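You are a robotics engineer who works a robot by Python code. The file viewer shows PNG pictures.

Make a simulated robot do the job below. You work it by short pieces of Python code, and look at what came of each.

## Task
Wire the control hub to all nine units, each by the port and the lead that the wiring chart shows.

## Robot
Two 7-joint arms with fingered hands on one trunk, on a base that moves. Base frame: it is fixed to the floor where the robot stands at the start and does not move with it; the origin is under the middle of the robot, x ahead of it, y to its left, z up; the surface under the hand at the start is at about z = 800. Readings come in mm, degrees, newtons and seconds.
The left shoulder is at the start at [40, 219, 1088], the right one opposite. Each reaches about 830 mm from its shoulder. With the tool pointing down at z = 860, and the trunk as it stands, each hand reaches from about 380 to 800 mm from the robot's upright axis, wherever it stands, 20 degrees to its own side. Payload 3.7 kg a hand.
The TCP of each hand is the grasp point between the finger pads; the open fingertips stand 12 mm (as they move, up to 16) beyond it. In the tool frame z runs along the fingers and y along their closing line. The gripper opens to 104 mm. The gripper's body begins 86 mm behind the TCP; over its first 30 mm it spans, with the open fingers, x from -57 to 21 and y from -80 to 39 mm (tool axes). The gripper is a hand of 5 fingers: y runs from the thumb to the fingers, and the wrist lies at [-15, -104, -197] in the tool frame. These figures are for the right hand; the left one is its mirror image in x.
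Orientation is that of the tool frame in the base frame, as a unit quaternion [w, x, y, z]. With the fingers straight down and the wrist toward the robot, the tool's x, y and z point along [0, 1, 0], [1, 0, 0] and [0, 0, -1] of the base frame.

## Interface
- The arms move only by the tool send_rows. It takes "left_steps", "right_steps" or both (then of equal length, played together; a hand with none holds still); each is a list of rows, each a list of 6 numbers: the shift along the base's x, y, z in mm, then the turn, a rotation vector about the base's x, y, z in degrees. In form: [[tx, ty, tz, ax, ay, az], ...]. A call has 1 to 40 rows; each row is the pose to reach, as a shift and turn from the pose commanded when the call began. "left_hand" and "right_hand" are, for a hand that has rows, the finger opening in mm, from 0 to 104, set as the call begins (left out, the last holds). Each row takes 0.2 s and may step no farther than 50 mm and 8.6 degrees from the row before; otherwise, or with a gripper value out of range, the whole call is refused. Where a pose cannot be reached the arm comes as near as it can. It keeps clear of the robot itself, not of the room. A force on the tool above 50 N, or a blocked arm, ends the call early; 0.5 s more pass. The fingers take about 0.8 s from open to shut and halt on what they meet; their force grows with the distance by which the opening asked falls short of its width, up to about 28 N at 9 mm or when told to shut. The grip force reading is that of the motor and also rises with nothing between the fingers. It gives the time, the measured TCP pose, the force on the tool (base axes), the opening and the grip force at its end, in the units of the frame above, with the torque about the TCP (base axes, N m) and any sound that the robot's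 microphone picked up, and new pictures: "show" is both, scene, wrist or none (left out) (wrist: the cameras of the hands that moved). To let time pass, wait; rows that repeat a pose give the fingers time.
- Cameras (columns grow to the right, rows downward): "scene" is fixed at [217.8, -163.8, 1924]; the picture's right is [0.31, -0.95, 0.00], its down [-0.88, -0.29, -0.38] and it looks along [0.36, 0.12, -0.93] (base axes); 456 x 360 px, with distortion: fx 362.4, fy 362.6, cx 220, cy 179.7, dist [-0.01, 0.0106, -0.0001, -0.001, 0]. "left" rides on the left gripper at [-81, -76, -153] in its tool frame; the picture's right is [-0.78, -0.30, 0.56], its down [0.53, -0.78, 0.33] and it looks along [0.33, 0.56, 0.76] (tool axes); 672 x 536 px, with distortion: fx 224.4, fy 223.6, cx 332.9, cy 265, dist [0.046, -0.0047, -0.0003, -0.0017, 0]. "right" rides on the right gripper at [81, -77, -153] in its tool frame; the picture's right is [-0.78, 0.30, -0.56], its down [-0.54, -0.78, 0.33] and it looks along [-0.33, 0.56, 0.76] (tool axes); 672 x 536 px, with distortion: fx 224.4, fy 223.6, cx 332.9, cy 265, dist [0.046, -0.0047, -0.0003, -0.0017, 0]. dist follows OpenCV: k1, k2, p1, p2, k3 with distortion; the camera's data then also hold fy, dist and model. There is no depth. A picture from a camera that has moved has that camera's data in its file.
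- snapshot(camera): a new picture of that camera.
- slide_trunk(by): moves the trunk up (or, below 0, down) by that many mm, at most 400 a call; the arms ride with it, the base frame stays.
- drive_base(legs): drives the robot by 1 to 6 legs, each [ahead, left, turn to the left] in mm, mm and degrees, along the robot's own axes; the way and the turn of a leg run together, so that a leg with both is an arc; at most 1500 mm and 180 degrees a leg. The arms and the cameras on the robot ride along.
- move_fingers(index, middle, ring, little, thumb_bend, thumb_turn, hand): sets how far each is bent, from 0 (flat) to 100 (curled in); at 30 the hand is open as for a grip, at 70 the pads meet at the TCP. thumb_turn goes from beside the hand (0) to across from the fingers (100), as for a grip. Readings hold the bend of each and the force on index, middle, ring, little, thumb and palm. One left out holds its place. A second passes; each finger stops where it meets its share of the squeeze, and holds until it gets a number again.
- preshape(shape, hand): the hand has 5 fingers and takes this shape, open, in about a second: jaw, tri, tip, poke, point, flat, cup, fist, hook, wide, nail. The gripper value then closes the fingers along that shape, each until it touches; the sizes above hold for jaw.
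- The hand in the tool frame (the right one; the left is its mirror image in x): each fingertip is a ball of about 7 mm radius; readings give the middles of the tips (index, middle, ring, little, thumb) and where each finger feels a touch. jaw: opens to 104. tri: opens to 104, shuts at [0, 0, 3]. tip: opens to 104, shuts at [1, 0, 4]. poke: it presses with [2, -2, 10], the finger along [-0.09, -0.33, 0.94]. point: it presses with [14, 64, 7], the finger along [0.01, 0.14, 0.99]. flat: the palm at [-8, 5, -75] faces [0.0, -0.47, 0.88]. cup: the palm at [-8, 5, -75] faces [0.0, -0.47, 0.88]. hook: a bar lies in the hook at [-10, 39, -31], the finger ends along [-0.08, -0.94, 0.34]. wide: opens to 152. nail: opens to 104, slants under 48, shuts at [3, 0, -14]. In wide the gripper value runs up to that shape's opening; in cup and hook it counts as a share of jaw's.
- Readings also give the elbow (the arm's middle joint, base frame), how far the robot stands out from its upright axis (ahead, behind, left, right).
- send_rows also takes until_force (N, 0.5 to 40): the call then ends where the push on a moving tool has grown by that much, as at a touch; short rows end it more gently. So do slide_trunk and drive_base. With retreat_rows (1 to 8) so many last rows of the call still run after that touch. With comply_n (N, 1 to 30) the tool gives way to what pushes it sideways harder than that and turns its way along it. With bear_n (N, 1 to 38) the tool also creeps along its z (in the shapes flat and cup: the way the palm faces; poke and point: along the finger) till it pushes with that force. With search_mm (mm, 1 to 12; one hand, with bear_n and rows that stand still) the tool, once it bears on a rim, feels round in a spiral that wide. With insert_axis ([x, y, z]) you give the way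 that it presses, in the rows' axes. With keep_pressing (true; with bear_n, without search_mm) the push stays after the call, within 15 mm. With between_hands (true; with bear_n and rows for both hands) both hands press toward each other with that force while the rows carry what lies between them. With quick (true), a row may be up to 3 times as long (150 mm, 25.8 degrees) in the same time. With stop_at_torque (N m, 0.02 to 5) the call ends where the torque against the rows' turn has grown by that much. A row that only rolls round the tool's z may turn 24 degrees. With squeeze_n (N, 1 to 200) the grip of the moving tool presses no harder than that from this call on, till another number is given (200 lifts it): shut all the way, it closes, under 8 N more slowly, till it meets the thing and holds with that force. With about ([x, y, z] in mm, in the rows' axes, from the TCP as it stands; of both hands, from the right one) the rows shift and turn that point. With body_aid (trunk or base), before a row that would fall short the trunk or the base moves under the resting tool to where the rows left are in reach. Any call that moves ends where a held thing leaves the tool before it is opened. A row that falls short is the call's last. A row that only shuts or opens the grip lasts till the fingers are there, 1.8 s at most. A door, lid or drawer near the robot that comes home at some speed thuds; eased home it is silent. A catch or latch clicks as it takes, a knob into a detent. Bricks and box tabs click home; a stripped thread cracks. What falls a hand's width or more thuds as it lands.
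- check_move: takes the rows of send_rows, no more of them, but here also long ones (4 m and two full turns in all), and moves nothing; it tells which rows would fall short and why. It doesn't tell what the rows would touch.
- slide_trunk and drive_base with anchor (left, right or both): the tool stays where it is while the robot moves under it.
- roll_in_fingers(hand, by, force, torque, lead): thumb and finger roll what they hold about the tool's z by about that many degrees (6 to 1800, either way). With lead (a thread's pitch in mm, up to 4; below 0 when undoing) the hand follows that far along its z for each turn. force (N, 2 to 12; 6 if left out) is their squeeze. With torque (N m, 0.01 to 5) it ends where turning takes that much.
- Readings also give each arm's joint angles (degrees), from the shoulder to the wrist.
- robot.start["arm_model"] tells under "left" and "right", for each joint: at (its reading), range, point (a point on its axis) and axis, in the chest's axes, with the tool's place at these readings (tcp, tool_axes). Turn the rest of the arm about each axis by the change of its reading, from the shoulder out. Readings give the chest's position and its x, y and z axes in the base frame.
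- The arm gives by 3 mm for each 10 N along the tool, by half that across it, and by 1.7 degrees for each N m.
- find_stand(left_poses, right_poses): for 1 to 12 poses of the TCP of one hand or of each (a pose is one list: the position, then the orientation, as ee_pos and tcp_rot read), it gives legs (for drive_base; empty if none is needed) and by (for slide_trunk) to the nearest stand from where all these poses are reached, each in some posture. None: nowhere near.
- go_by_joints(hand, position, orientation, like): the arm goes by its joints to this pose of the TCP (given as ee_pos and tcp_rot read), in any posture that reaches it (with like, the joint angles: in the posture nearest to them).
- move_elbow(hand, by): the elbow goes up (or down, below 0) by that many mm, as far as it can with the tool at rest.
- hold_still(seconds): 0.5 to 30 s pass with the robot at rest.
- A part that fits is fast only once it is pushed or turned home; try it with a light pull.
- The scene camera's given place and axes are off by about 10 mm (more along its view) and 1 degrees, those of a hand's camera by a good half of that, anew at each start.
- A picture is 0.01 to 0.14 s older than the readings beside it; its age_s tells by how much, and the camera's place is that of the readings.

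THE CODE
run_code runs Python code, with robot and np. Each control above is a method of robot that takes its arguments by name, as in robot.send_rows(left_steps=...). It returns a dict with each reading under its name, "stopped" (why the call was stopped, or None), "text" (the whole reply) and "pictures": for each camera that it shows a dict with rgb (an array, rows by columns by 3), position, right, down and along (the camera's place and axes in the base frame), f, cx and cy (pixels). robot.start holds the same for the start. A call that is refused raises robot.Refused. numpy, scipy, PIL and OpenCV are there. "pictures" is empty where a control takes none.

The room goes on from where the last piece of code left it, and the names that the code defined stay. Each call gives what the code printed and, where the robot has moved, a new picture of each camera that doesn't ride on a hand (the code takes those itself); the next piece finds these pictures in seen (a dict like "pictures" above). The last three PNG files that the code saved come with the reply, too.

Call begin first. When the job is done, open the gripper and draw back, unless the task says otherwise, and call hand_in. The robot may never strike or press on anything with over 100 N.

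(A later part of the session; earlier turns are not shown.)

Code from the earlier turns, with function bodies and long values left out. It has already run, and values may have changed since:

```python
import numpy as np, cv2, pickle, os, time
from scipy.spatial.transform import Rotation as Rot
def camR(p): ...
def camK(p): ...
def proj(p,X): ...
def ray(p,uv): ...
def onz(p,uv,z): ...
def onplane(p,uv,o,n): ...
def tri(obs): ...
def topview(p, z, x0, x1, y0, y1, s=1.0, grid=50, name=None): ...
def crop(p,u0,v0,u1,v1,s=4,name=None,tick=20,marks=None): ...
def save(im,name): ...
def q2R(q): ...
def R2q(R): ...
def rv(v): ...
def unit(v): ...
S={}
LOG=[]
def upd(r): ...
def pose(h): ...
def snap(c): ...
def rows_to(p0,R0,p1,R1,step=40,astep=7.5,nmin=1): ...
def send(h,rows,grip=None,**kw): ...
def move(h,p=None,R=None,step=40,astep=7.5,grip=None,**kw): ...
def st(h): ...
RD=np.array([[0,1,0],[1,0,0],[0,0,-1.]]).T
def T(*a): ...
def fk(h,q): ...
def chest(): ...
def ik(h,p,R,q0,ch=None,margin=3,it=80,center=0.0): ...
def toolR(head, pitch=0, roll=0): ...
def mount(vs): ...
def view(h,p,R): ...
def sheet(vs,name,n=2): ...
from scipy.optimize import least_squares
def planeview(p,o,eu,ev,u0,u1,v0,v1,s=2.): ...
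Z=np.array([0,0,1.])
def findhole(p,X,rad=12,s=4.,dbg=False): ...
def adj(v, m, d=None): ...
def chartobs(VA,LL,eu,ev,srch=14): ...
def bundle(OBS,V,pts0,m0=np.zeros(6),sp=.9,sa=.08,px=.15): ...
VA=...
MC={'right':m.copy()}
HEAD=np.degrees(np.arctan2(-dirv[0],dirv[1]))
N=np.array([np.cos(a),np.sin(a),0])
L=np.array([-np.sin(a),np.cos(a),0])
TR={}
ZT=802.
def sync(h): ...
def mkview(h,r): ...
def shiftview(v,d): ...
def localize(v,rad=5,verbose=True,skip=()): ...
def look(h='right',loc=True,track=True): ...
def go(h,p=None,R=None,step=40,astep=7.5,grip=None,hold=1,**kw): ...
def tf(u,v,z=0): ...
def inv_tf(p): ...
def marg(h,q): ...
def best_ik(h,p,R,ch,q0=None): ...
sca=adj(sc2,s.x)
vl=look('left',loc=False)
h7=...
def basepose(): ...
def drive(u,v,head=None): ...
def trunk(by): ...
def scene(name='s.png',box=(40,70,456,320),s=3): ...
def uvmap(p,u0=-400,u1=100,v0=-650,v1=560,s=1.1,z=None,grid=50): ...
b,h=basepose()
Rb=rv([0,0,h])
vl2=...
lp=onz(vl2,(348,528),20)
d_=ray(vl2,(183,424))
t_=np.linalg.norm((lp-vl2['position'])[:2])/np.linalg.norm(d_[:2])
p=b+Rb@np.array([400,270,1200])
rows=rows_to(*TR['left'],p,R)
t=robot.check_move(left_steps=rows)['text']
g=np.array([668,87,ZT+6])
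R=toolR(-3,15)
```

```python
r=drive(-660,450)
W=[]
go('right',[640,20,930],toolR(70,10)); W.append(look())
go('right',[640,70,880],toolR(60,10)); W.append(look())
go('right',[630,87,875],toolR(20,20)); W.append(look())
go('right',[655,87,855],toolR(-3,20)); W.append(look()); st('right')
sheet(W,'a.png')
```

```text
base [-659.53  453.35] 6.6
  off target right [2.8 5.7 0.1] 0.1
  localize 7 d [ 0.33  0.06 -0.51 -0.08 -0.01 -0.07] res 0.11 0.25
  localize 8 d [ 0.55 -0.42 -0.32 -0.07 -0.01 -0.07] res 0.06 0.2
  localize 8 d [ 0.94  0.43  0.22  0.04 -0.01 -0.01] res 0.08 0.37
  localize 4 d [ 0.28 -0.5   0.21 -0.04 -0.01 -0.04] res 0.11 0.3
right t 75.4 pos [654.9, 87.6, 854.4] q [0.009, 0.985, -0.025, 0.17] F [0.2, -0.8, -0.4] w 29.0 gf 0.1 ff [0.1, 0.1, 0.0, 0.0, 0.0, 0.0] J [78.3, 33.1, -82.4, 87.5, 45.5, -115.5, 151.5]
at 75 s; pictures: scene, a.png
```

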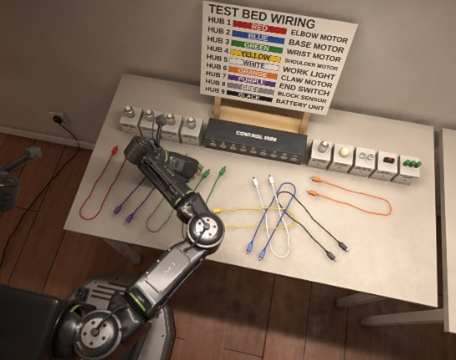

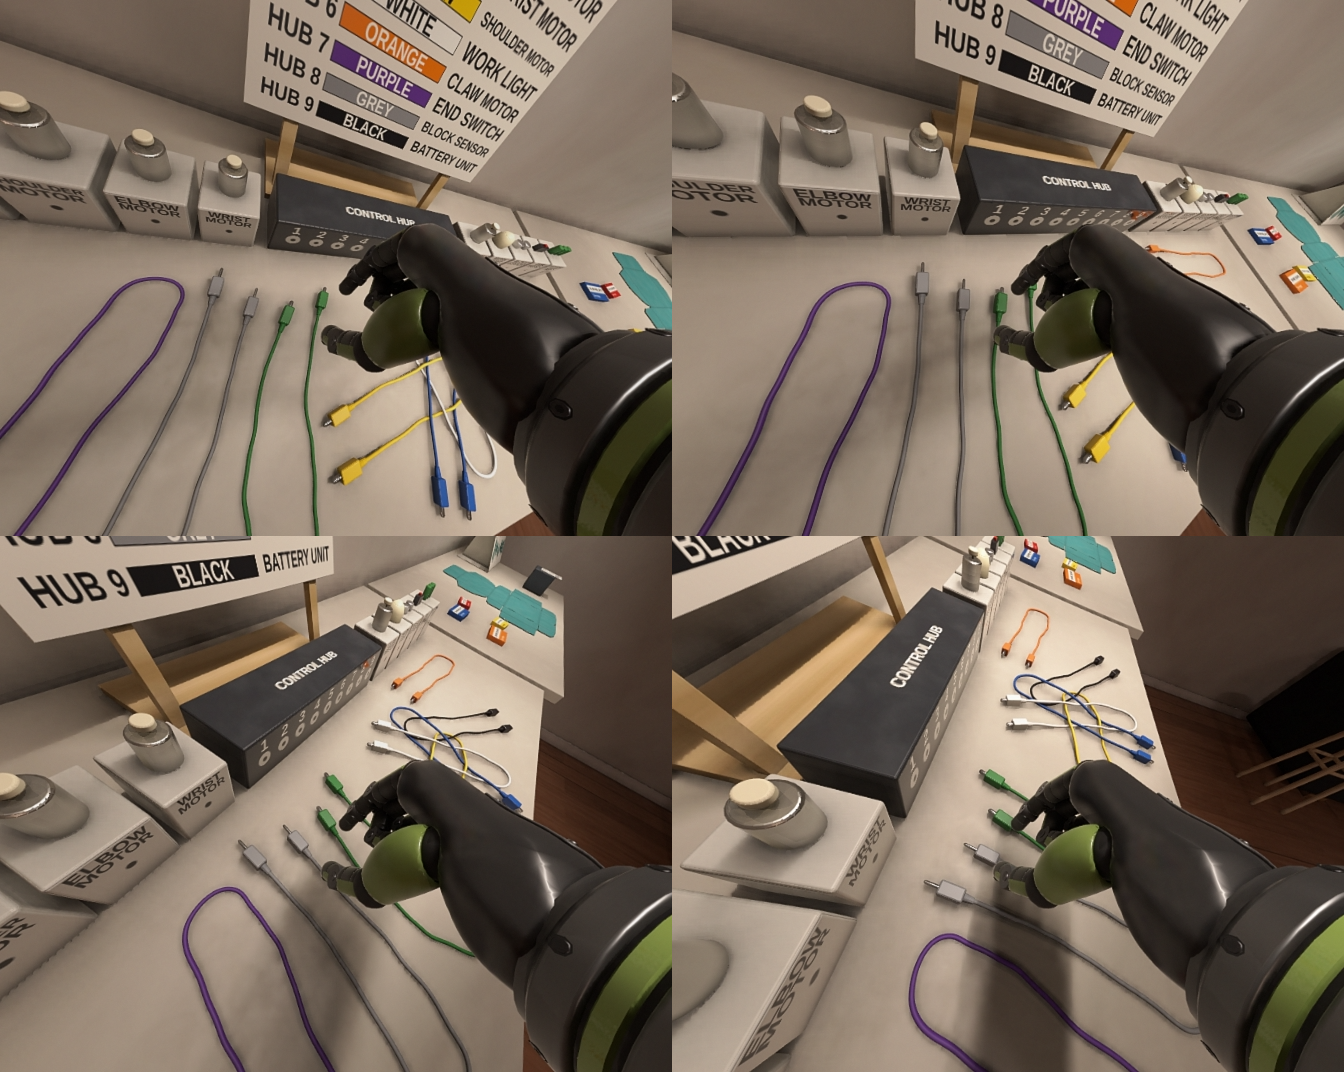

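```python
h8=r'''
DIM={'barrel':dict(L=24,W=13,H=11,pr=2.75,pl=9.5),'jack':dict(L=24,W=13,H=11,pr=1.75,pl=14)}
def plugR(yaw,pitch=0,roll=0): return rv([0,0,yaw])@rv([0,-pitch,0])@rv([roll,0,0])
_t=np.arange(12)*np.pi/6
def ringp(x,r): return np.c_[np.full(12,x),r*np.cos(_t),r*np.sin(_t)]
def plugparts(p,c,R,dm):
    Lh,Wh,Hh=dm['L']/2,dm['W']/2,dm['H']/2; pr,pl=dm['pr'],dm['pl']
    cl=R.T@(p['position']-c); b=0.7
    pin=np.vstack([ringp(Lh,pr),ringp(Lh+pl-pr*.7,pr),ringp(Lh+pl-pr*.2,pr*.7),ringp(Lh+pl,pr*.3)])
    rel=np.vstack([ringp(-Lh,3.8),ringp(-Lh-11,2.8)]); cord=np.vstack([ringp(-Lh-11,2.2),ringp(-Lh-22,2.2)])
    faces=[]; h=np.array([Lh,Wh,Hh])
    for a in range(3):
        s=np.sign(cl[a])
        if abs(cl[a])>h[a]:
            o=[i for i in range(3) if i!=a]; q=np.zeros((4,3)); q[:,a]=s*h[a]
            q[:,o[0]]=np.array([1,1,-1,-1])*h[o[0]]; q[:,o[1]]=np.array([1,-1,-1,1])*h[o[1]]
            faces.append((1+a,q))
    parts=([(6,cord),(5,rel)]+faces+[(4,pin)]) if cl[0]>0 else ([(4,pin)]+faces+[(5,rel),(6,cord)])
    allp=proj(p,np.vstack([q for _,q in parts])@R.T+c); out=[];k=0
    for l,q in parts: out.append((l,allp[k:k+len(q)])); k+=len(q)
    return out
def rendr(p,c,R,dm,box,ss=6):
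    u0,v0,u1,v1=box; lab=np.zeros(((v1-v0)*ss,(u1-u0)*ss),np.uint8)
    for l,uv in plugparts(p,c,R,dm):
        q=((uv-[u0,v0]+.5)*ss-.5).astype(np.float32); hull=cv2.convexHull(q)
        cv2.fillConvexPoly(lab,np.round(hull*16).astype(np.int32),int(l),cv2.LINE_8,4)
    return lab
def roi(p,c,R,dm,mar=6):
    uv=np.vstack([q for l,q in plugparts(p,c,R,dm) if l!=6]); H,Wd=p['rgb'].shape[:2]
    return (max(0,int(uv[:,0].min()-mar)),max(0,int(uv[:,1].min()-mar)),min(Wd,int(uv[:,0].max()+mar)),min(H,int(uv[:,1].max()+mar)))
def presid(p,c,R,dm,box,wt,blur):
    u0,v0,u1,v1=box; lab=rendr(p,c,R,dm,box); sz=(u1-u0,v1-v0)
    M=[cv2.GaussianBlur(cv2.resize((lab==l).astype(np.float32),sz,interpolation=cv2.INTER_AREA),(0,0),np.hypot(blur,.45)) for l in range(7)]
    I=p['rgb'][v0:v1,u0:u1].astype(np.float32)
    if blur>0: I=cv2.GaussianBlur(I,(0,0),blur)
    yy,xx=np.mgrid[-1:1:sz[1]*1j,-1:1:sz[0]*1j]
    near=cv2.GaussianBlur(M[1]+M[2]+M[3],(0,0),3)*M[0]
    A=np.stack(M+[M[0]*xx,M[0]*yy,near],-1).reshape(-1,10)*wt.reshape(-1,1)
    I=I.reshape(-1,3); I=np.c_[I.mean(1)*.6,I[:,0]-I[:,2],I[:,1]-(I[:,0]+I[:,2])/2]*wt.reshape(-1,1)
    co=np.linalg.solve(A.T@A+1e-3*np.eye(10),A.T@I)
    return (I-A@co)[wt.ravel()>0].ravel()
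def fitplug(views,f,x0,sig,masks=None,blurs=(1.5,0.4),mar=5):
    # f(x,view)->(c,R,dm)
    x0=np.array(x0,float); x=x0.copy(); sig=np.array(sig,float)
    for blur in blurs:
        B=[];Wt=[]
        for i,p in enumerate(views):
            c,R,dm=f(x,p); box=roi(p,c,R,dm,mar+2); lab=rendr(p,c,R,dm,box,1)
            k=2*mar+1
            wt=cv2.dilate(((lab>0)&(lab<6)).astype(np.uint8),cv2.getStructuringElement(cv2.MORPH_ELLIPSE,(k,k))).astype(np.float32)
            if masks is not None and masks[i] is not None: wt*=1-masks[i][box[1]:box[3],box[0]:box[2]]
            B.append(box);Wt.append(wt)
        res=lambda y: np.concatenate([presid(p,*f(y,p),b,w,blur)/12 for p,b,w in zip(views,B,Wt)]+[(y-x0)/sig])
        st_=np.minimum(sig*.1,1.0)
        def jac(y): return np.stack([(res(y+st_[i]*np.eye(len(y))[i])-res(y-st_[i]*np.eye(len(y))[i]))/(2*st_[i]) for i in range(len(y))],1)
        s=least_squares(res,x,jac,loss='soft_l1',f_scale=1.0,x_scale=sig,max_nfev=25); x=s.x
    return x,np.sqrt(np.mean(s.fun**2))*12
def overlay(p,c,R,dm,half=32,s=6,marks=None):
    u,v=proj(p,c); u0,v0=int(u-half),int(v-half)
    im=crop(p,u0,v0,u0+2*half,v0+2*half,s,tick=10,marks=marks)
    for l,uv in plugparts(p,c,R,dm):
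        if l==6: continue
        hull=cv2.convexHull(((uv-[u0,v0])*s).astype(np.float32))
        cv2.polylines(im,[np.round(hull*16).astype(np.int32)],True,(0,255,255) if l!=4 else (255,0,255),1,cv2.LINE_AA,4)
    return im
'''
open('h8.py','w').write(h8); exec(h8)
ims=[]
for c0,kind,vs in [([689,129,-2],'jack',[W[0],W[1],W[2],W[3],VA[1],VA[0]]),([690,-5,-9],'barrel',[W[0],W[2],W[3],VA[1],VA[11],VA[10]])]:
    dm=DIM[kind]
    f=lambda x,p:(np.array([x[0],x[1],x[3]]),plugR(x[2]),dict(L=x[4],W=x[5],H=x[6],pr=x[7],pl=x[8]))
    t0=time.time(); x,e=fitplug(vs,f,c0+[808,24,13,11,dm['pr'],dm['pl']],[3,3,8,3,3,3,3,1.5,3]); print(x,e,time.time()-t0)
    ims+=[overlay(p,*f(x,p),half=28,s=6) for p in vs]
sheet(ims,'a.png',4)
```

```text
[688.32 130.81  -2.31 804.96  22.42  10.55  11.82   2.43  14.68] 5.006455046853308 3.3132894039154053
[689.41  -4.83 -12.52 805.74  22.93  11.54  11.59   2.63  10.06] 5.550283901044749 1.9042985439300537
at 75 s; pictures: a.png
```

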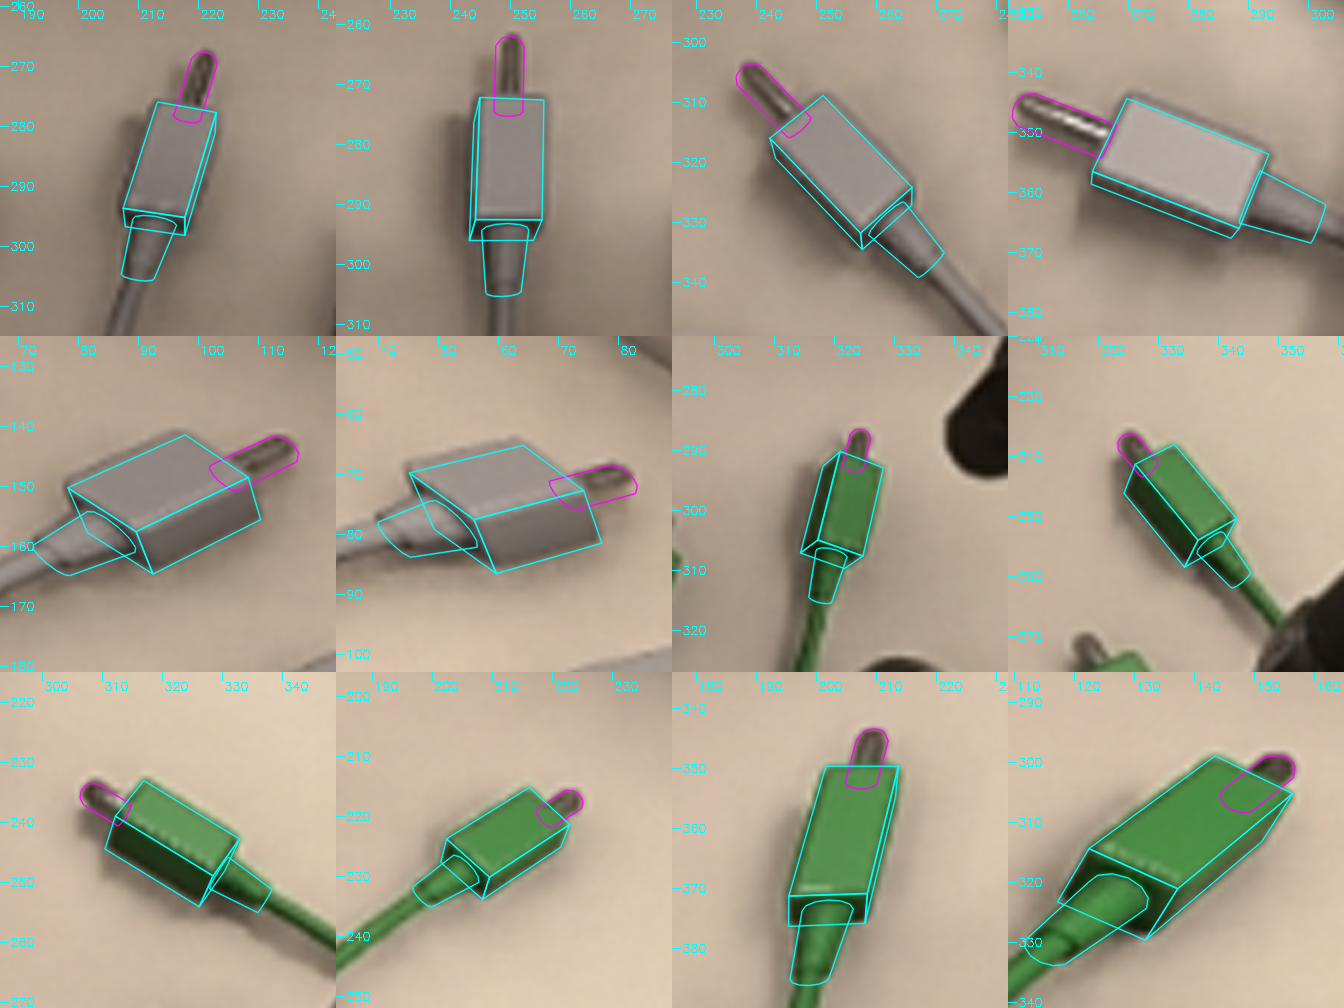

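```python
ZT=800.
DIM={'barrel':dict(L=23.2,W=11.5,H=11.5,pr=2.7,pl=10),'jack':dict(L=23.2,W=11.5,H=11.5,pr=2.0,pl=14.5)}
def ontable(vs,x0,kind,show=None,freez=False):
    dm=DIM[kind]
    f=lambda x,p:(np.array([x[0],x[1],x[3]]),plugR(x[2]),dm)
    x,e=fitplug(vs,f,list(x0)+[ZT+6],[4,4,12,3 if freez else .3],blurs=(2.5,1.2,.4))
    print('  plug',x,'err',round(e,1))
    ims=[overlay(p,*f(x,p),half=28,s=6) for p in vs]
    if show: sheet(ims,show,min(4,len(ims)))
    return x,ims
def tips(h='right'):
    t=np.array(S[h+'_fingertips']); return t[0],t[4]
TIPC=np.array([0.5,-0.5,3.8])
x,ims=ontable([W[1],W[2],W[3]],[668,87,-3],'jack')
R=toolR(x[2],20); d_=plugR(x[2])[:,0]
g=np.array([x[0],x[1],ZT+7])-d_*1.0
go('right',g+Z*12-R@TIPC,R,grip=26,step=15,hold=3); st('right'); print(tips())
v=look(); print('tipc',v['tp']+v['tR']@TIPC, g)
ims.append(overlay(v,np.array([x[0],x[1],x[3]]),plugR(x[2]),DIM['jack'],half=28,marks=[proj(v,v['tp']+v['tR']@t) for t in tips()]))
sheet(ims,'a.png',4)
```

```text
plug [668.98  88.11  -7.49 804.53] err 5.6
right t 76.8 pos [669.3, 89.8, 824.1] q [0.011, 0.983, -0.065, 0.173] F [-0.8, -0.4, -0.2] w 25.0 gf 0.1 ff [0.1, 0.0, 0.0, 0.1, 0.0, 0.0] J [75.4, 29.4, -82.4, 79.5, 43.6, -113.0, 154.0]
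(array([ 0.6, 19.7,  3.9]), array([  0.2, -19.8,   3.8]))
  localize 2 d [ 0.58 -0.44 -0.75 -0.02 -0.01  0.1 ] res 0.1 0.12
tipc [669.68  89.05 819.06] [667.99  88.24 807.  ]
at 77 s; pictures: scene, a.png
```

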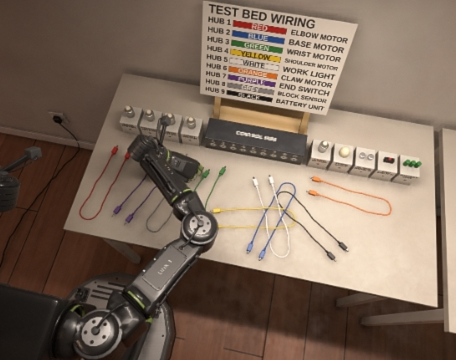

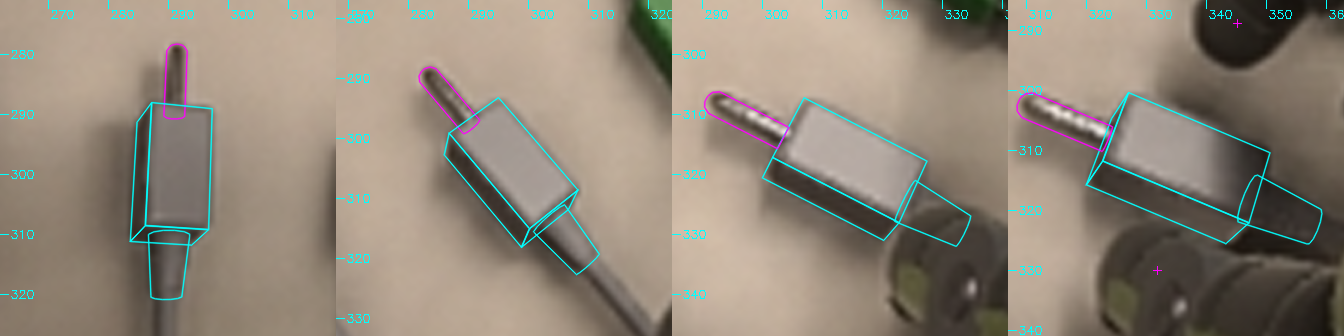

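```python
R=toolR(-6,20)
g=np.array([668,87.8,807])
go('right',g+Z*5-R@TIPC,R,step=5,hold=2)
r=send('right',[[0,0,-i,0,0,0] for i in range(1,10)],until_force=2.5); st('right')
v=look(); print('tipc',v['tp']+v['tR']@TIPC); print(r['text'][:300])
```

```text
stopped: stopped in row 8 (right hand): the force on the tool changed by as much as was asked; the commanded pose now lies on the row's line, as far along as the tool got
right t 79.8 pos [665.1, 87.6, 813.6] q [0.008, 0.984, -0.051, 0.173] F [0.8, 0.0, 0.9] w 26.2 gf 0.3 ff [1.0, 0.1, 0.1, 0.1, 0.2, 0.0] J [74.2, 30.6, -82.7, 81.2, 42.7, -111.6, 153.6]
  localize 3 d [-0.13 -0.42 -0.21 -0.1  -0.01 -0.  ] res 0.2 0.33
tipc [666.1   86.9  808.54]
time: 79.8
left_ee_pos: [419.8, 531.6, 1120.6]
left_tcp_rot: [0.061, 0.195, 0.933, 0.297]
left_force: [-0.2, 0.5, -0.7]
left_torque: [0.01, 0.04, -0.06]
left_width: 103.7
left_grip_force: 0.0
left_shape: jaw
left_bend: [30.0, 30.0, 30.0, 30.0, 30.0, 97.0]
left_finger forces: [0.0, 0.0, 0.1, 0.0, 0.1
at 80 s; pictures: scene
```

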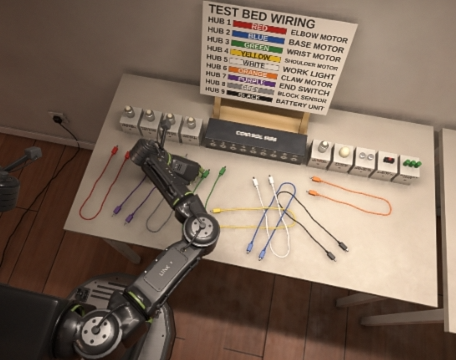

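```python
go('right',TR['right'][0]+np.array([1,.5,0.6]),None,hold=1)
r=send('right',[[0]*6]*4,0); st('right'); print(tips()); 
v0=look()
go('right',TR['right'][0]+Z*40,None,step=8,hold=2); st('right'); print(tips()); v1=look()
print([l for l in r['text'].split('\n') if not l.startswith('left')])
sheet([crop(v,280,260,390,360,6,tick=10,marks=[proj(v,v['tp']+v['tR']@t) for t in tips()]) for v in (v0,v1)],'a.png')
```

```text
right t 83.7 pos [667.1, 86.4, 812.1] q [0.008, 0.984, -0.051, 0.173] F [0.3, 0.1, -0.2] w 9.1 gf 12.5 ff [11.9, 0.0, 0.0, 0.1, 11.9, 0.0] J [74.2, 30.5, -82.6, 80.9, 42.7, -111.5, 153.4]
(array([1.3, 9. , 3.9]), array([  0. , -13.9,   2.3]))
  localize 3 d [ 0.84 -0.79 -0.25 -0.08 -0.01 -0.01] res 0.18 0.32
right t 85.2 pos [667.1, 85.0, 853.8] q [0.008, 0.984, -0.051, 0.173] F [-0.3, 0.0, -0.9] w 9.1 gf 13.0 ff [11.8, 0.0, 0.1, 0.1, 11.9, 0.0] J [77.4, 31.2, -80.3, 82.6, 44.0, -115.5, 151.1]
(array([1.3, 9. , 3.9]), array([  0. , -13.9,   2.3]))
  localize: too few []
['time: 83.7', 'right_ee_pos: [667.1, 86.4, 812.1]', 'right_tcp_rot: [0.008, 0.984, -0.051, 0.173]', 'right_force: [0.3, 0.1, -0.2]', 'right_mean force: [0.04, -0.02, 0.45]', 'right_torque: [-0.01, -0.01, 0.0]', 'right_width: 9.1', 'right_grip_force: 12.5', 'right_shape: tip', 'right_bend: [68.0, 100.0, 100.0, 100.0, 64.0, 100.0]', 'right_finger forces: [11.9, 0.0, 0.0, 0.1, 11.9, 0.0]', 'right_fingertips: [[1.3, 9.0, 3.9], [-8.0, -1.7, -57.8], [-25.3, -5.5, -64.2], [-36.8, -6.4, -69.7], [0.0, -13.9, 2.3]]', 'right_touch: [[1.0, 4.3, 4.5], -, -, -, [0.6, -8.2, 2.4]]', 'right_joint angles: [74.2, 30.5, -82.6, 80.9, 42.7, -111.5, 153.4]', 'right_elbow: [415.4, -34.9, 1015.0]', "right joints allow a turn about the tool's z of: [30.0, -140.0]", 'trunk travel left (down, up): [-327.0, 145.0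]', 'robot x, y, heading: [68.3, 291.7, 6.6]', 'stands out: [590.0, 386.0, 354.0, 434.0]', 'chest position: [66.3, 290.5, 1088.7]', 'chest axes: [[0.9934, 0.1145, -0.0018], [-0.1145, 0.9934, 0.0006], [0.0018, -0.0004, 1.0]]']
at 85 s; pictures: scene, a.png
```

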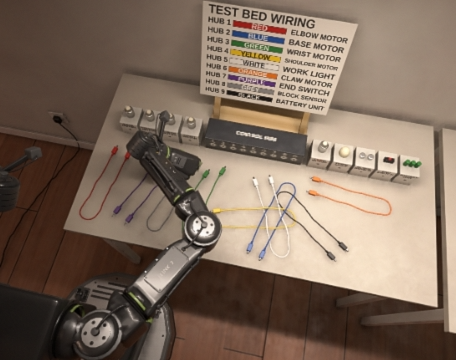

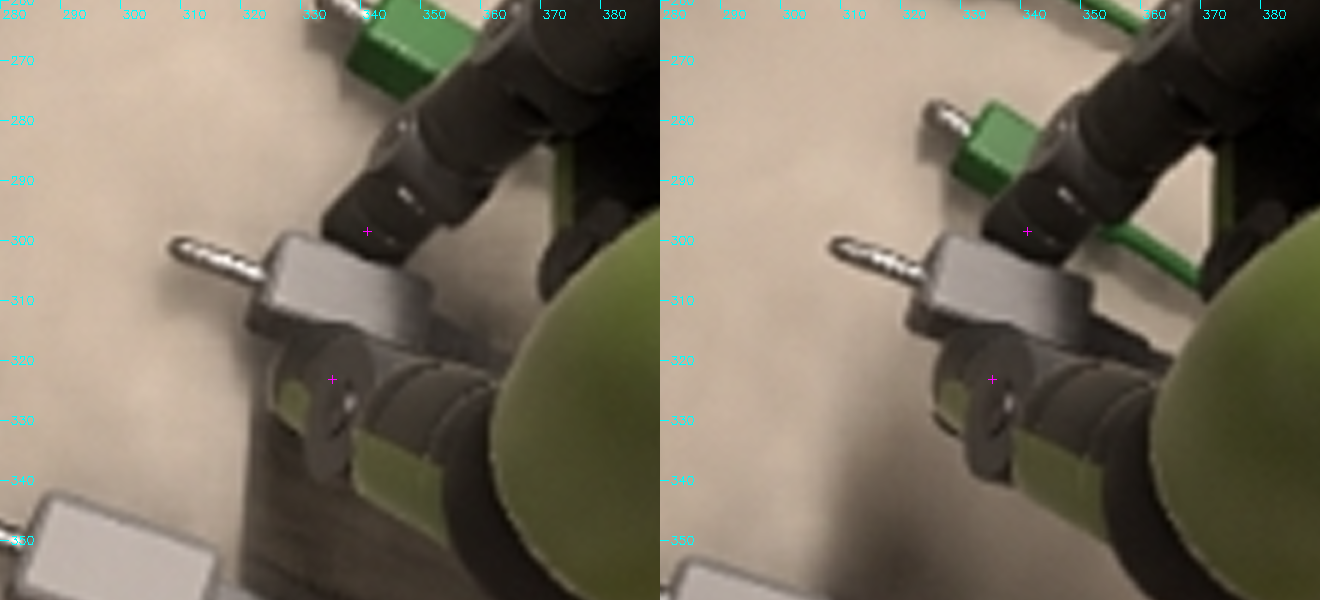

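```python
def chk(h,p,R,p0=None):
    rows=rows_to(*TR[h],p,R,step=45,astep=8)
    t=robot.check_move(**{h+'_steps':rows})['text']; return t.split('\n')[0]
b,h=basepose()
for z in [1100,1250,1400,1450]:
  for head,pitch in [(6,45),(6,70),(40,45),(40,70),(70,60)]:
    p=np.array([600,60,z]); R=toolR(head,pitch)
    mg,q,pts=best_ik('right',p,R,chest(),S['right_joint angles'])
    print(z,head,pitch,int(mg),q.round(),pts[3].round(),chk('right',p,R)[:150])
```

```text
1100 6 45 3 [ 124.   49. -102.  118.   62. -111.  162.] [ 340. -127. 1210.] every row is in reach
1100 6 70 -9 [ 102.   58.  -88.  132.   29. -112.  169.] [ 340. -158. 1128.] right hand would fall short: row 6 (row 6: joint 6, 7 at its end (1 is at the shoulder); short by 25.0 mm and 5.0 degrees; another posture of the arm 
1100 40 45 19 [101.  69. -72. 124.  58. -88. 122.] [ 288. -196. 1120.] every row is in reach
1100 40 70 9 [ 59.  78. -40. 135.  35. -69. 141.] [ 240. -219. 1061.] every row is in reach
1100 70 60 28 [ 79.  85. -59. 116.  85. -43.  84.] [ 212. -230. 1091.] every row is in reach
1250 6 45 4 [ 144.   41. -106.   98.   74. -110.  144.] [ 303.  -96. 1291.] every row is in reach
1250 6 70 3 [ 132.   49.  -95.  118.   49. -112.  162.] [ 321. -130. 1235.] every row is in reach
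1250 40 45 19 [129.  58. -81. 103.  73. -95. 111.] [ 299. -164. 1208.] every row is in reach
1250 40 70 24 [102.  69. -56. 120.  56. -82. 128.] [ 288. -196. 1127.] every row is in reach
1250 70 60 44 [101.  70. -54. 100.  91. -70.  82.] [ 281. -200. 1125.] every row is in reach
1400 6 45 3 [ 151.   25. -103.   62.   74. -112.  119.] [ 290.  -24. 1344.] every row is in reach
1400 6 70 4 [ 141.   39.  -88.   90.   52. -111.  141.] [ 311.  -85. 1293.] every row is in reach
1400 40 45 14 [ 143.   40.  -83.   68.   77. -100.   94.] [ 301.  -92. 1296.] every row is in reach
1400 40 70 25 [128.  53. -65.  93.  65. -89. 115.] [ 312. -147. 1222.] every row is in reach
1400 70 60 29 [127.  51. -60.  69.  91. -86.  74.] [ 321. -136. 1225.] every row is in reach
1450 6 45 3 [ 150.   16.  -98.   42.   66. -112.  106.] [ 294.   25. 1356.] every row is in reach
1450 6 70 5 [ 144.   33.  -86.   78.   51. -109.  132.] [ 309.  -60. 1313.] every row is in reach
1450 40 45 13 [ 146.   31.  -81.   50.   74. -102.   84.] [ 299.  -48. 1327.] every row is in reach
1450 40 70 24 [134.  47. -65.  81.  65. -91. 109.] [ 315. -121. 1255.] every row is in reach
1450 70 60 24 [134.  42. -60.  53.  89. -90.  68.] [ 323. -100. 1268.] every row is in reach
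at 85 s; pictures: scene
```

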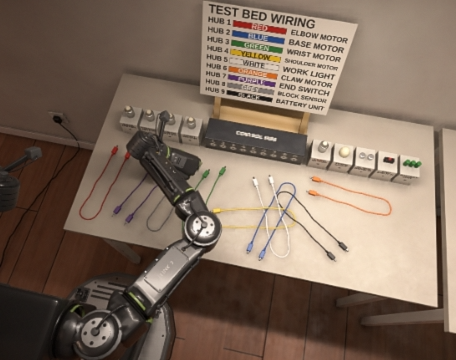

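```python
ims=[]
go('right',[590,100,1000],toolR(20,35),step=25); ims.append(crop(scene(None),60,60,300,280,2.7,tick=0))
go('right',[580,110,1200],toolR(40,55),step=25); ims.append(crop(scene(None),60,60,300,280,2.7,tick=0)); st('right')
ims2=[look(loc=False,track=False)]
go('right',[610,110,1420],toolR(45,65),step=20); ims.append(crop(scene(None),60,60,300,280,2.7,tick=0)); st('right')
ims2+=[look(loc=False,track=False),look('left',loc=False)]
sheet(ims,'a.png'); sheet(ims2,'b.png')
```

```text
right t 89.9 pos [579.2, 110.4, 1202.2] q [-0.159, 0.833, 0.303, 0.435] F [-0.4, -0.6, -0.5] w 9.1 gf 12.5 ff [11.9, 0.0, 0.0, 0.1, 11.9, 0.1] J [107.0, 58.7, -61.6, 122.1, 60.5, -98.2, 128.3]
right t 94.2 pos [611.2, 110.3, 1418.4] q [-0.208, 0.779, 0.322, 0.496] F [0.4, 0.1, -0.7] w 8.8 gf 12.7 ff [11.9, 0.0, 0.1, 0.1, 11.8, 0.1] J [125.3, 41.0, -56.2, 81.9, 62.3, -95.3, 106.8]
at 96 s; pictures: scene, a.png, b.png
```

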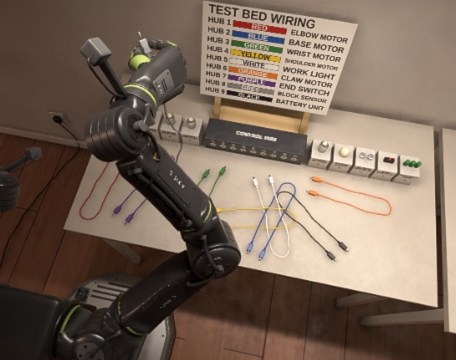

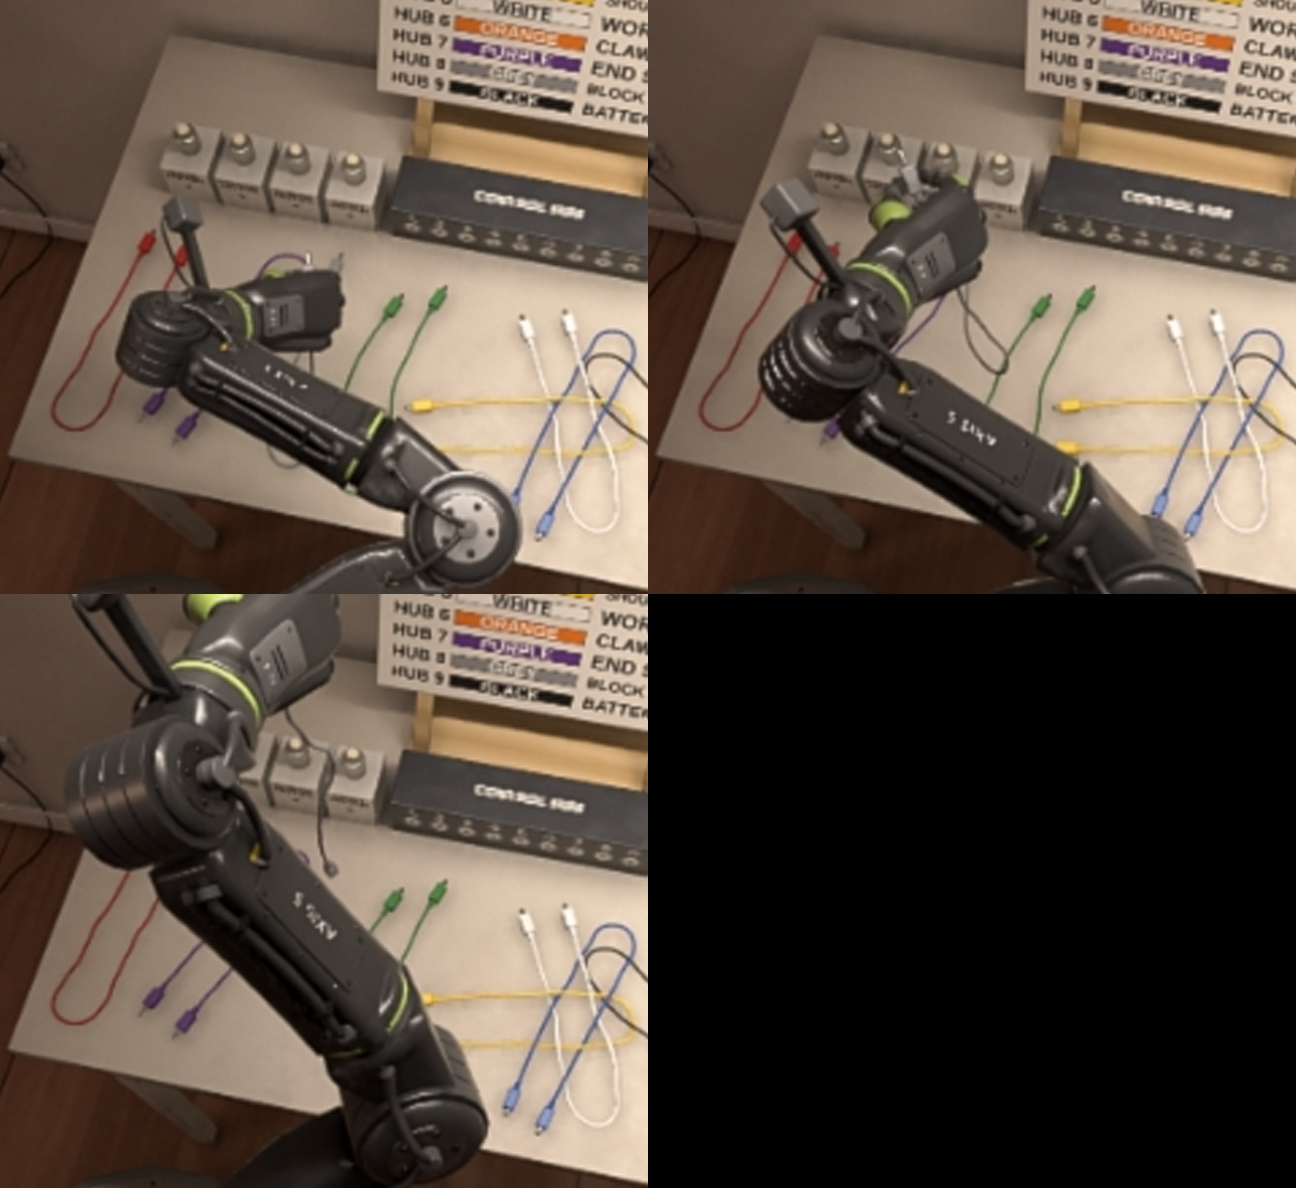

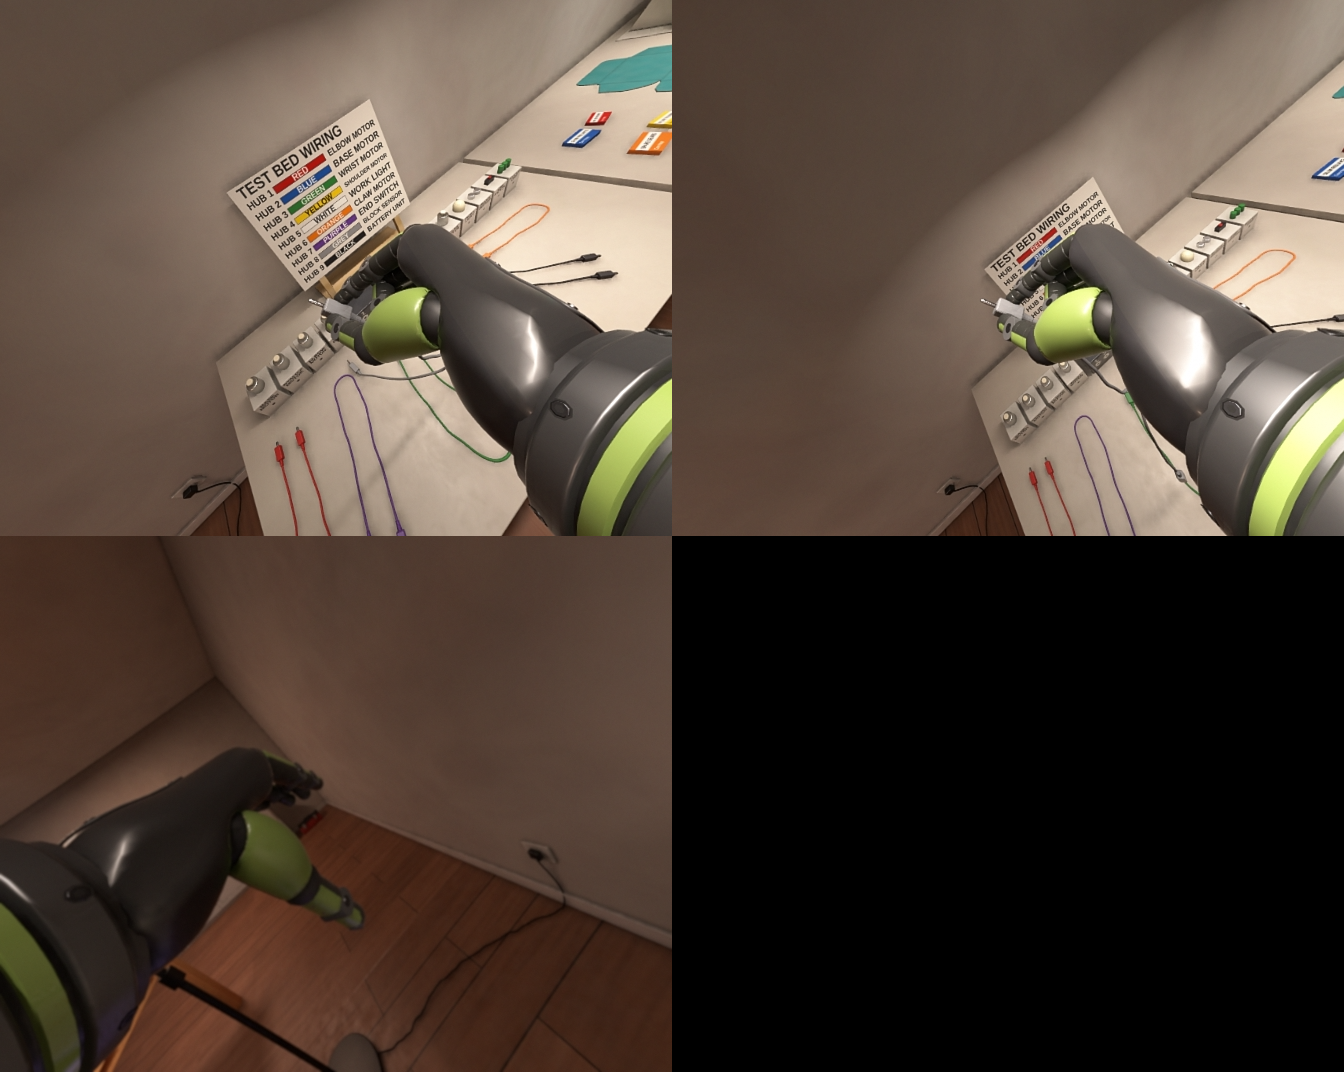

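```python
upd(robot.hold_still(seconds=1.5))
s_=scene(None); v=look(loc=False,track=False)
print(tri([(s_,(182.2,161.9)),(ims2[1],(509,476))]))
sheet([crop(s_,150,90,220,180,6,tick=10)[:540,:420],crop(v,450,400,555,535,4,tick=10)],'a.png')
```

```text
(array([ 514.23,   57.1 , 1165.65]), [11.25, 27.9])
at 103 s; pictures: scene, a.png
```

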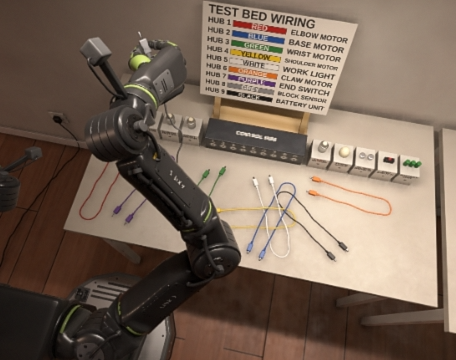

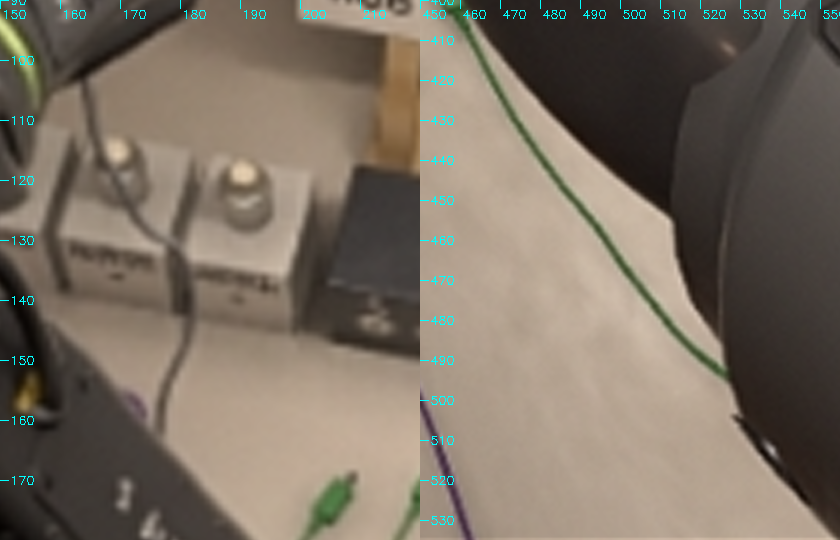

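```python
go('right',[580,20,1440],toolR(60,65),step=15)
b,h=basepose(); d_=rv([0,0,-h])@(tf(-700,-60)-b)
r=upd(robot.drive_base(legs=[[float(d_[0]),float(d_[1]),0]],until_force=20)); print(r['stopped']); sync('left');sync('right'); print(inv_tf(basepose()[0]),inv_tf(TR['right'][0]),S['time'])
ims=[]
for i in range(6):
    ims.append(crop(scene(None),230,20,456,300,1.9,tick=0)); time.sleep(.2)
sheet(ims,'a.png',3)
```

```text
None
[-705.92  -70.97    0.  ] [-222.25 -400.67 1441.3 ] 120.3
at 121 s; pictures: scene, a.png
```

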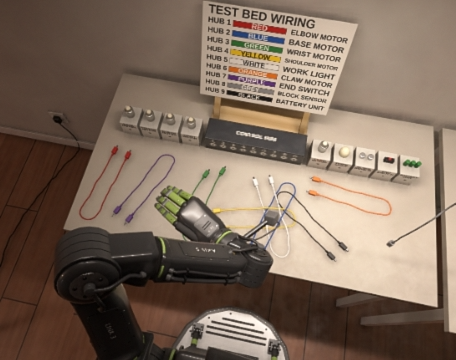

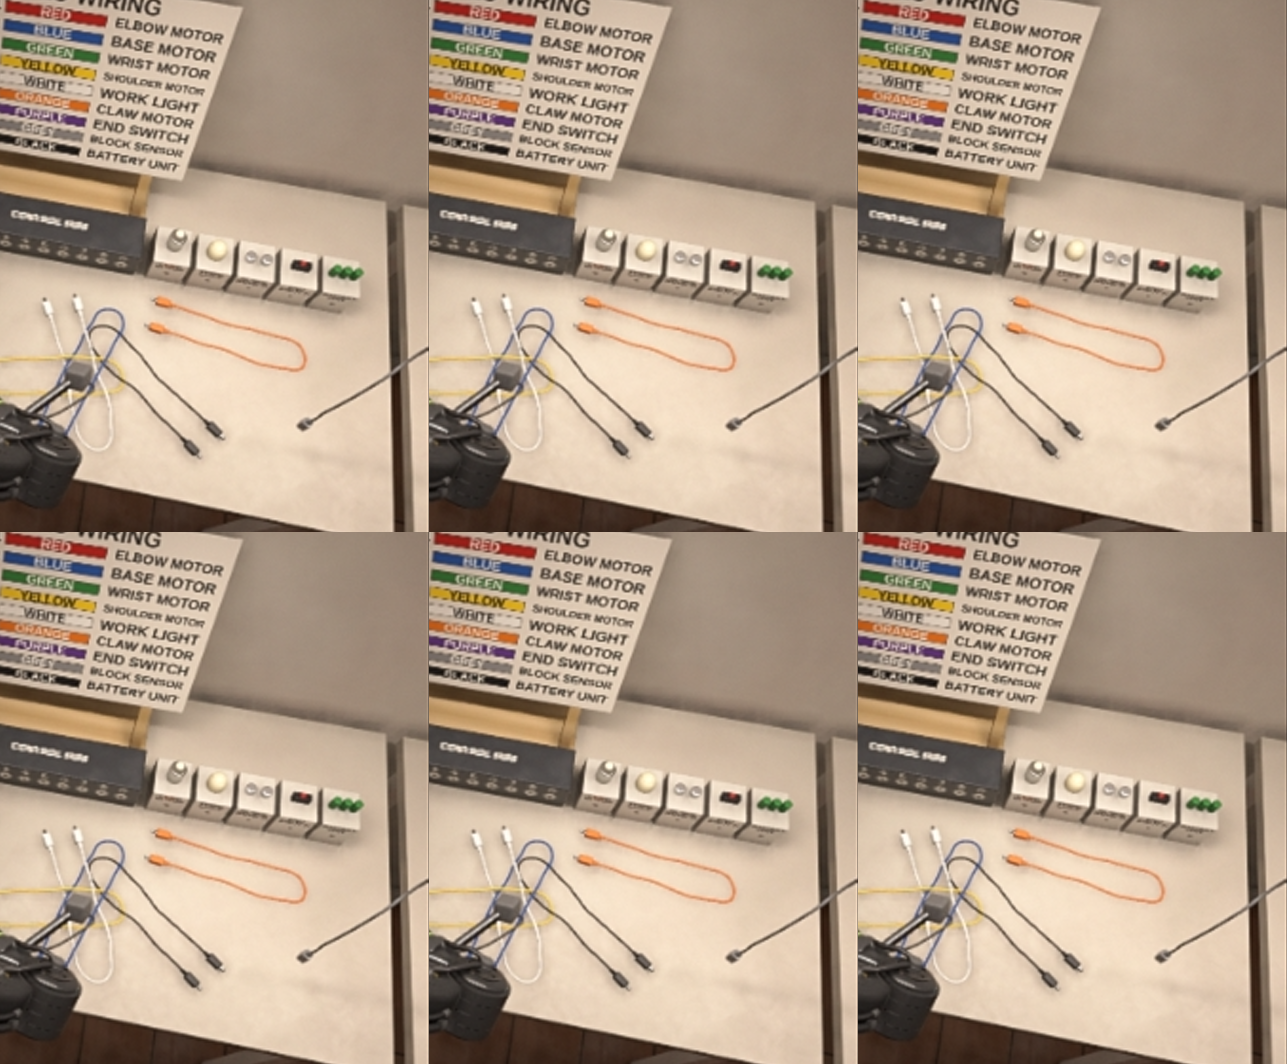

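```python
s_=scene(None); v=look(loc=False,track=False)
for z in [840,870,900,930,960]: print(z,inv_tf(onz(s_,(389.5,243.5),z)))
def path(h,pts,step=12,astep=5,**kw):
    # pts: list of (p,R)
    p0,R0=TR[h]; seq=[]; pa,Ra=p0,R0
    for p,R in pts:
        p=np.asarray(p,float); R=Ra if R is None else R
        for r_ in rows_to(pa,Ra,p,R,step,astep): seq.append((pa+np.array(r_[:3]),rv(r_[3:])@Ra))
        pa,Ra=p,R
    i=0
    while i<len(seq):
        p0,R0=TR[h]; rows=[]
        while i<len(seq) and len(rows)<40:
            w=np.degrees(Rot.from_matrix(seq[i][1]@R0.T).as_rotvec())
            if np.linalg.norm(w)>150: break
            rows.append(np.r_[seq[i][0]-p0,w]); i+=1
        r=send(h,rows,**kw); p,R=seq[i-1]
        p1,R1=pose(h); e=np.linalg.norm(p1-p); ea=np.degrees(Rot.from_matrix(R1@R.T).magnitude())
        if r['stopped'] or e>7 or ea>2:
            print('  path off',(p1-p).round(1),round(ea,1)); sync(h); return False
        TR[h]=(p+.2*(p1-p),R)
    return True
def TRr(head,pitch=20,roll=0): return toolR(HEAD+head,pitch,roll)
path('right',[(tf(-200,-375,1365),TRr(55,65)),(tf(-200,-440,1300),None)])
a_=uvmap(scene(None),-400,50,-650,-100,1.1); v2=look(loc=False,track=False)
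sheet([v,v2],'a.png'); save(a_,'b.png')
```

```text
840 [-221.23 -451.88  840.  ]
870 [-230.64 -439.55  870.  ]
900 [-240.06 -427.21  900.  ]
930 [-249.47 -414.87  930.  ]
960 [-258.89 -402.54  960.  ]
at 126 s; pictures: scene, a.png, b.png
```

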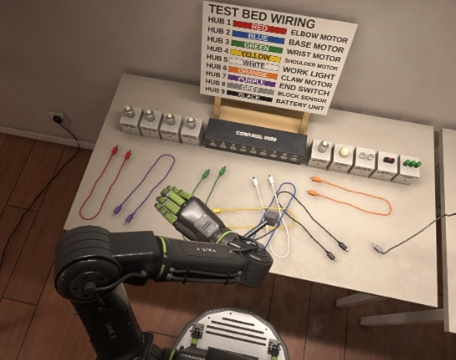

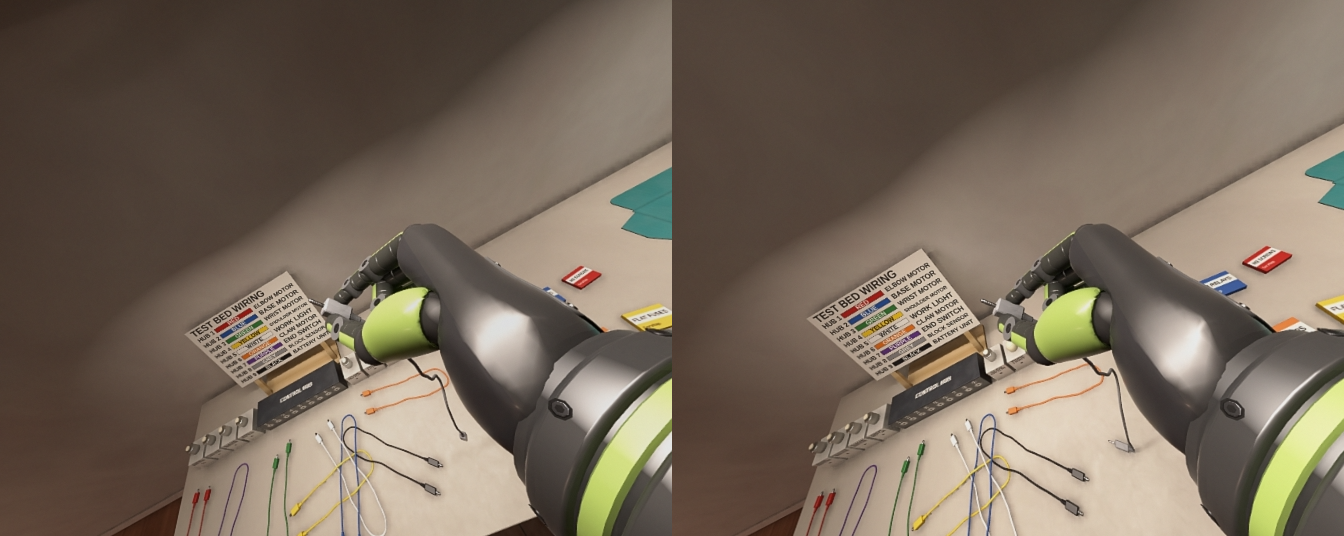

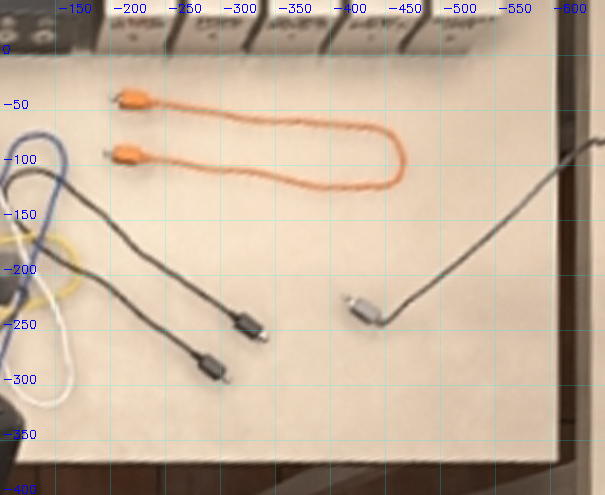

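```python
ok=path('right',[(tf(-165,-490,1210),TRr(55,55)),(tf(-185,-550,1135),TRr(60,45))])
ims=[uvmap(scene(None),-400,50,-650,-100,1.1)]
ok=path('right',[(tf(-285,-550,1030),TRr(85,35)),(tf(-315,-480,945),TRr(95,25))])
ims.append(uvmap(scene(None),-400,50,-650,-100,1.1)); st('right')
v2=look(loc=False,track=False); sheet(ims,'b.png'); sheet([v2],'a.png',1)
```

```text
right t 136.6 pos [517.6, -594.9, 944.4] q [-0.169, 0.617, 0.755, 0.14] F [0.4, 0.3, 0.3] w 9.6 gf 12.9 ff [11.4, 0.1, 0.0, 0.0, 11.3, 0.1] J [63.9, 101.9, -62.8, 108.8, 118.5, -51.4, 3.6]
at 137 s; pictures: scene, b.png, a.png
```

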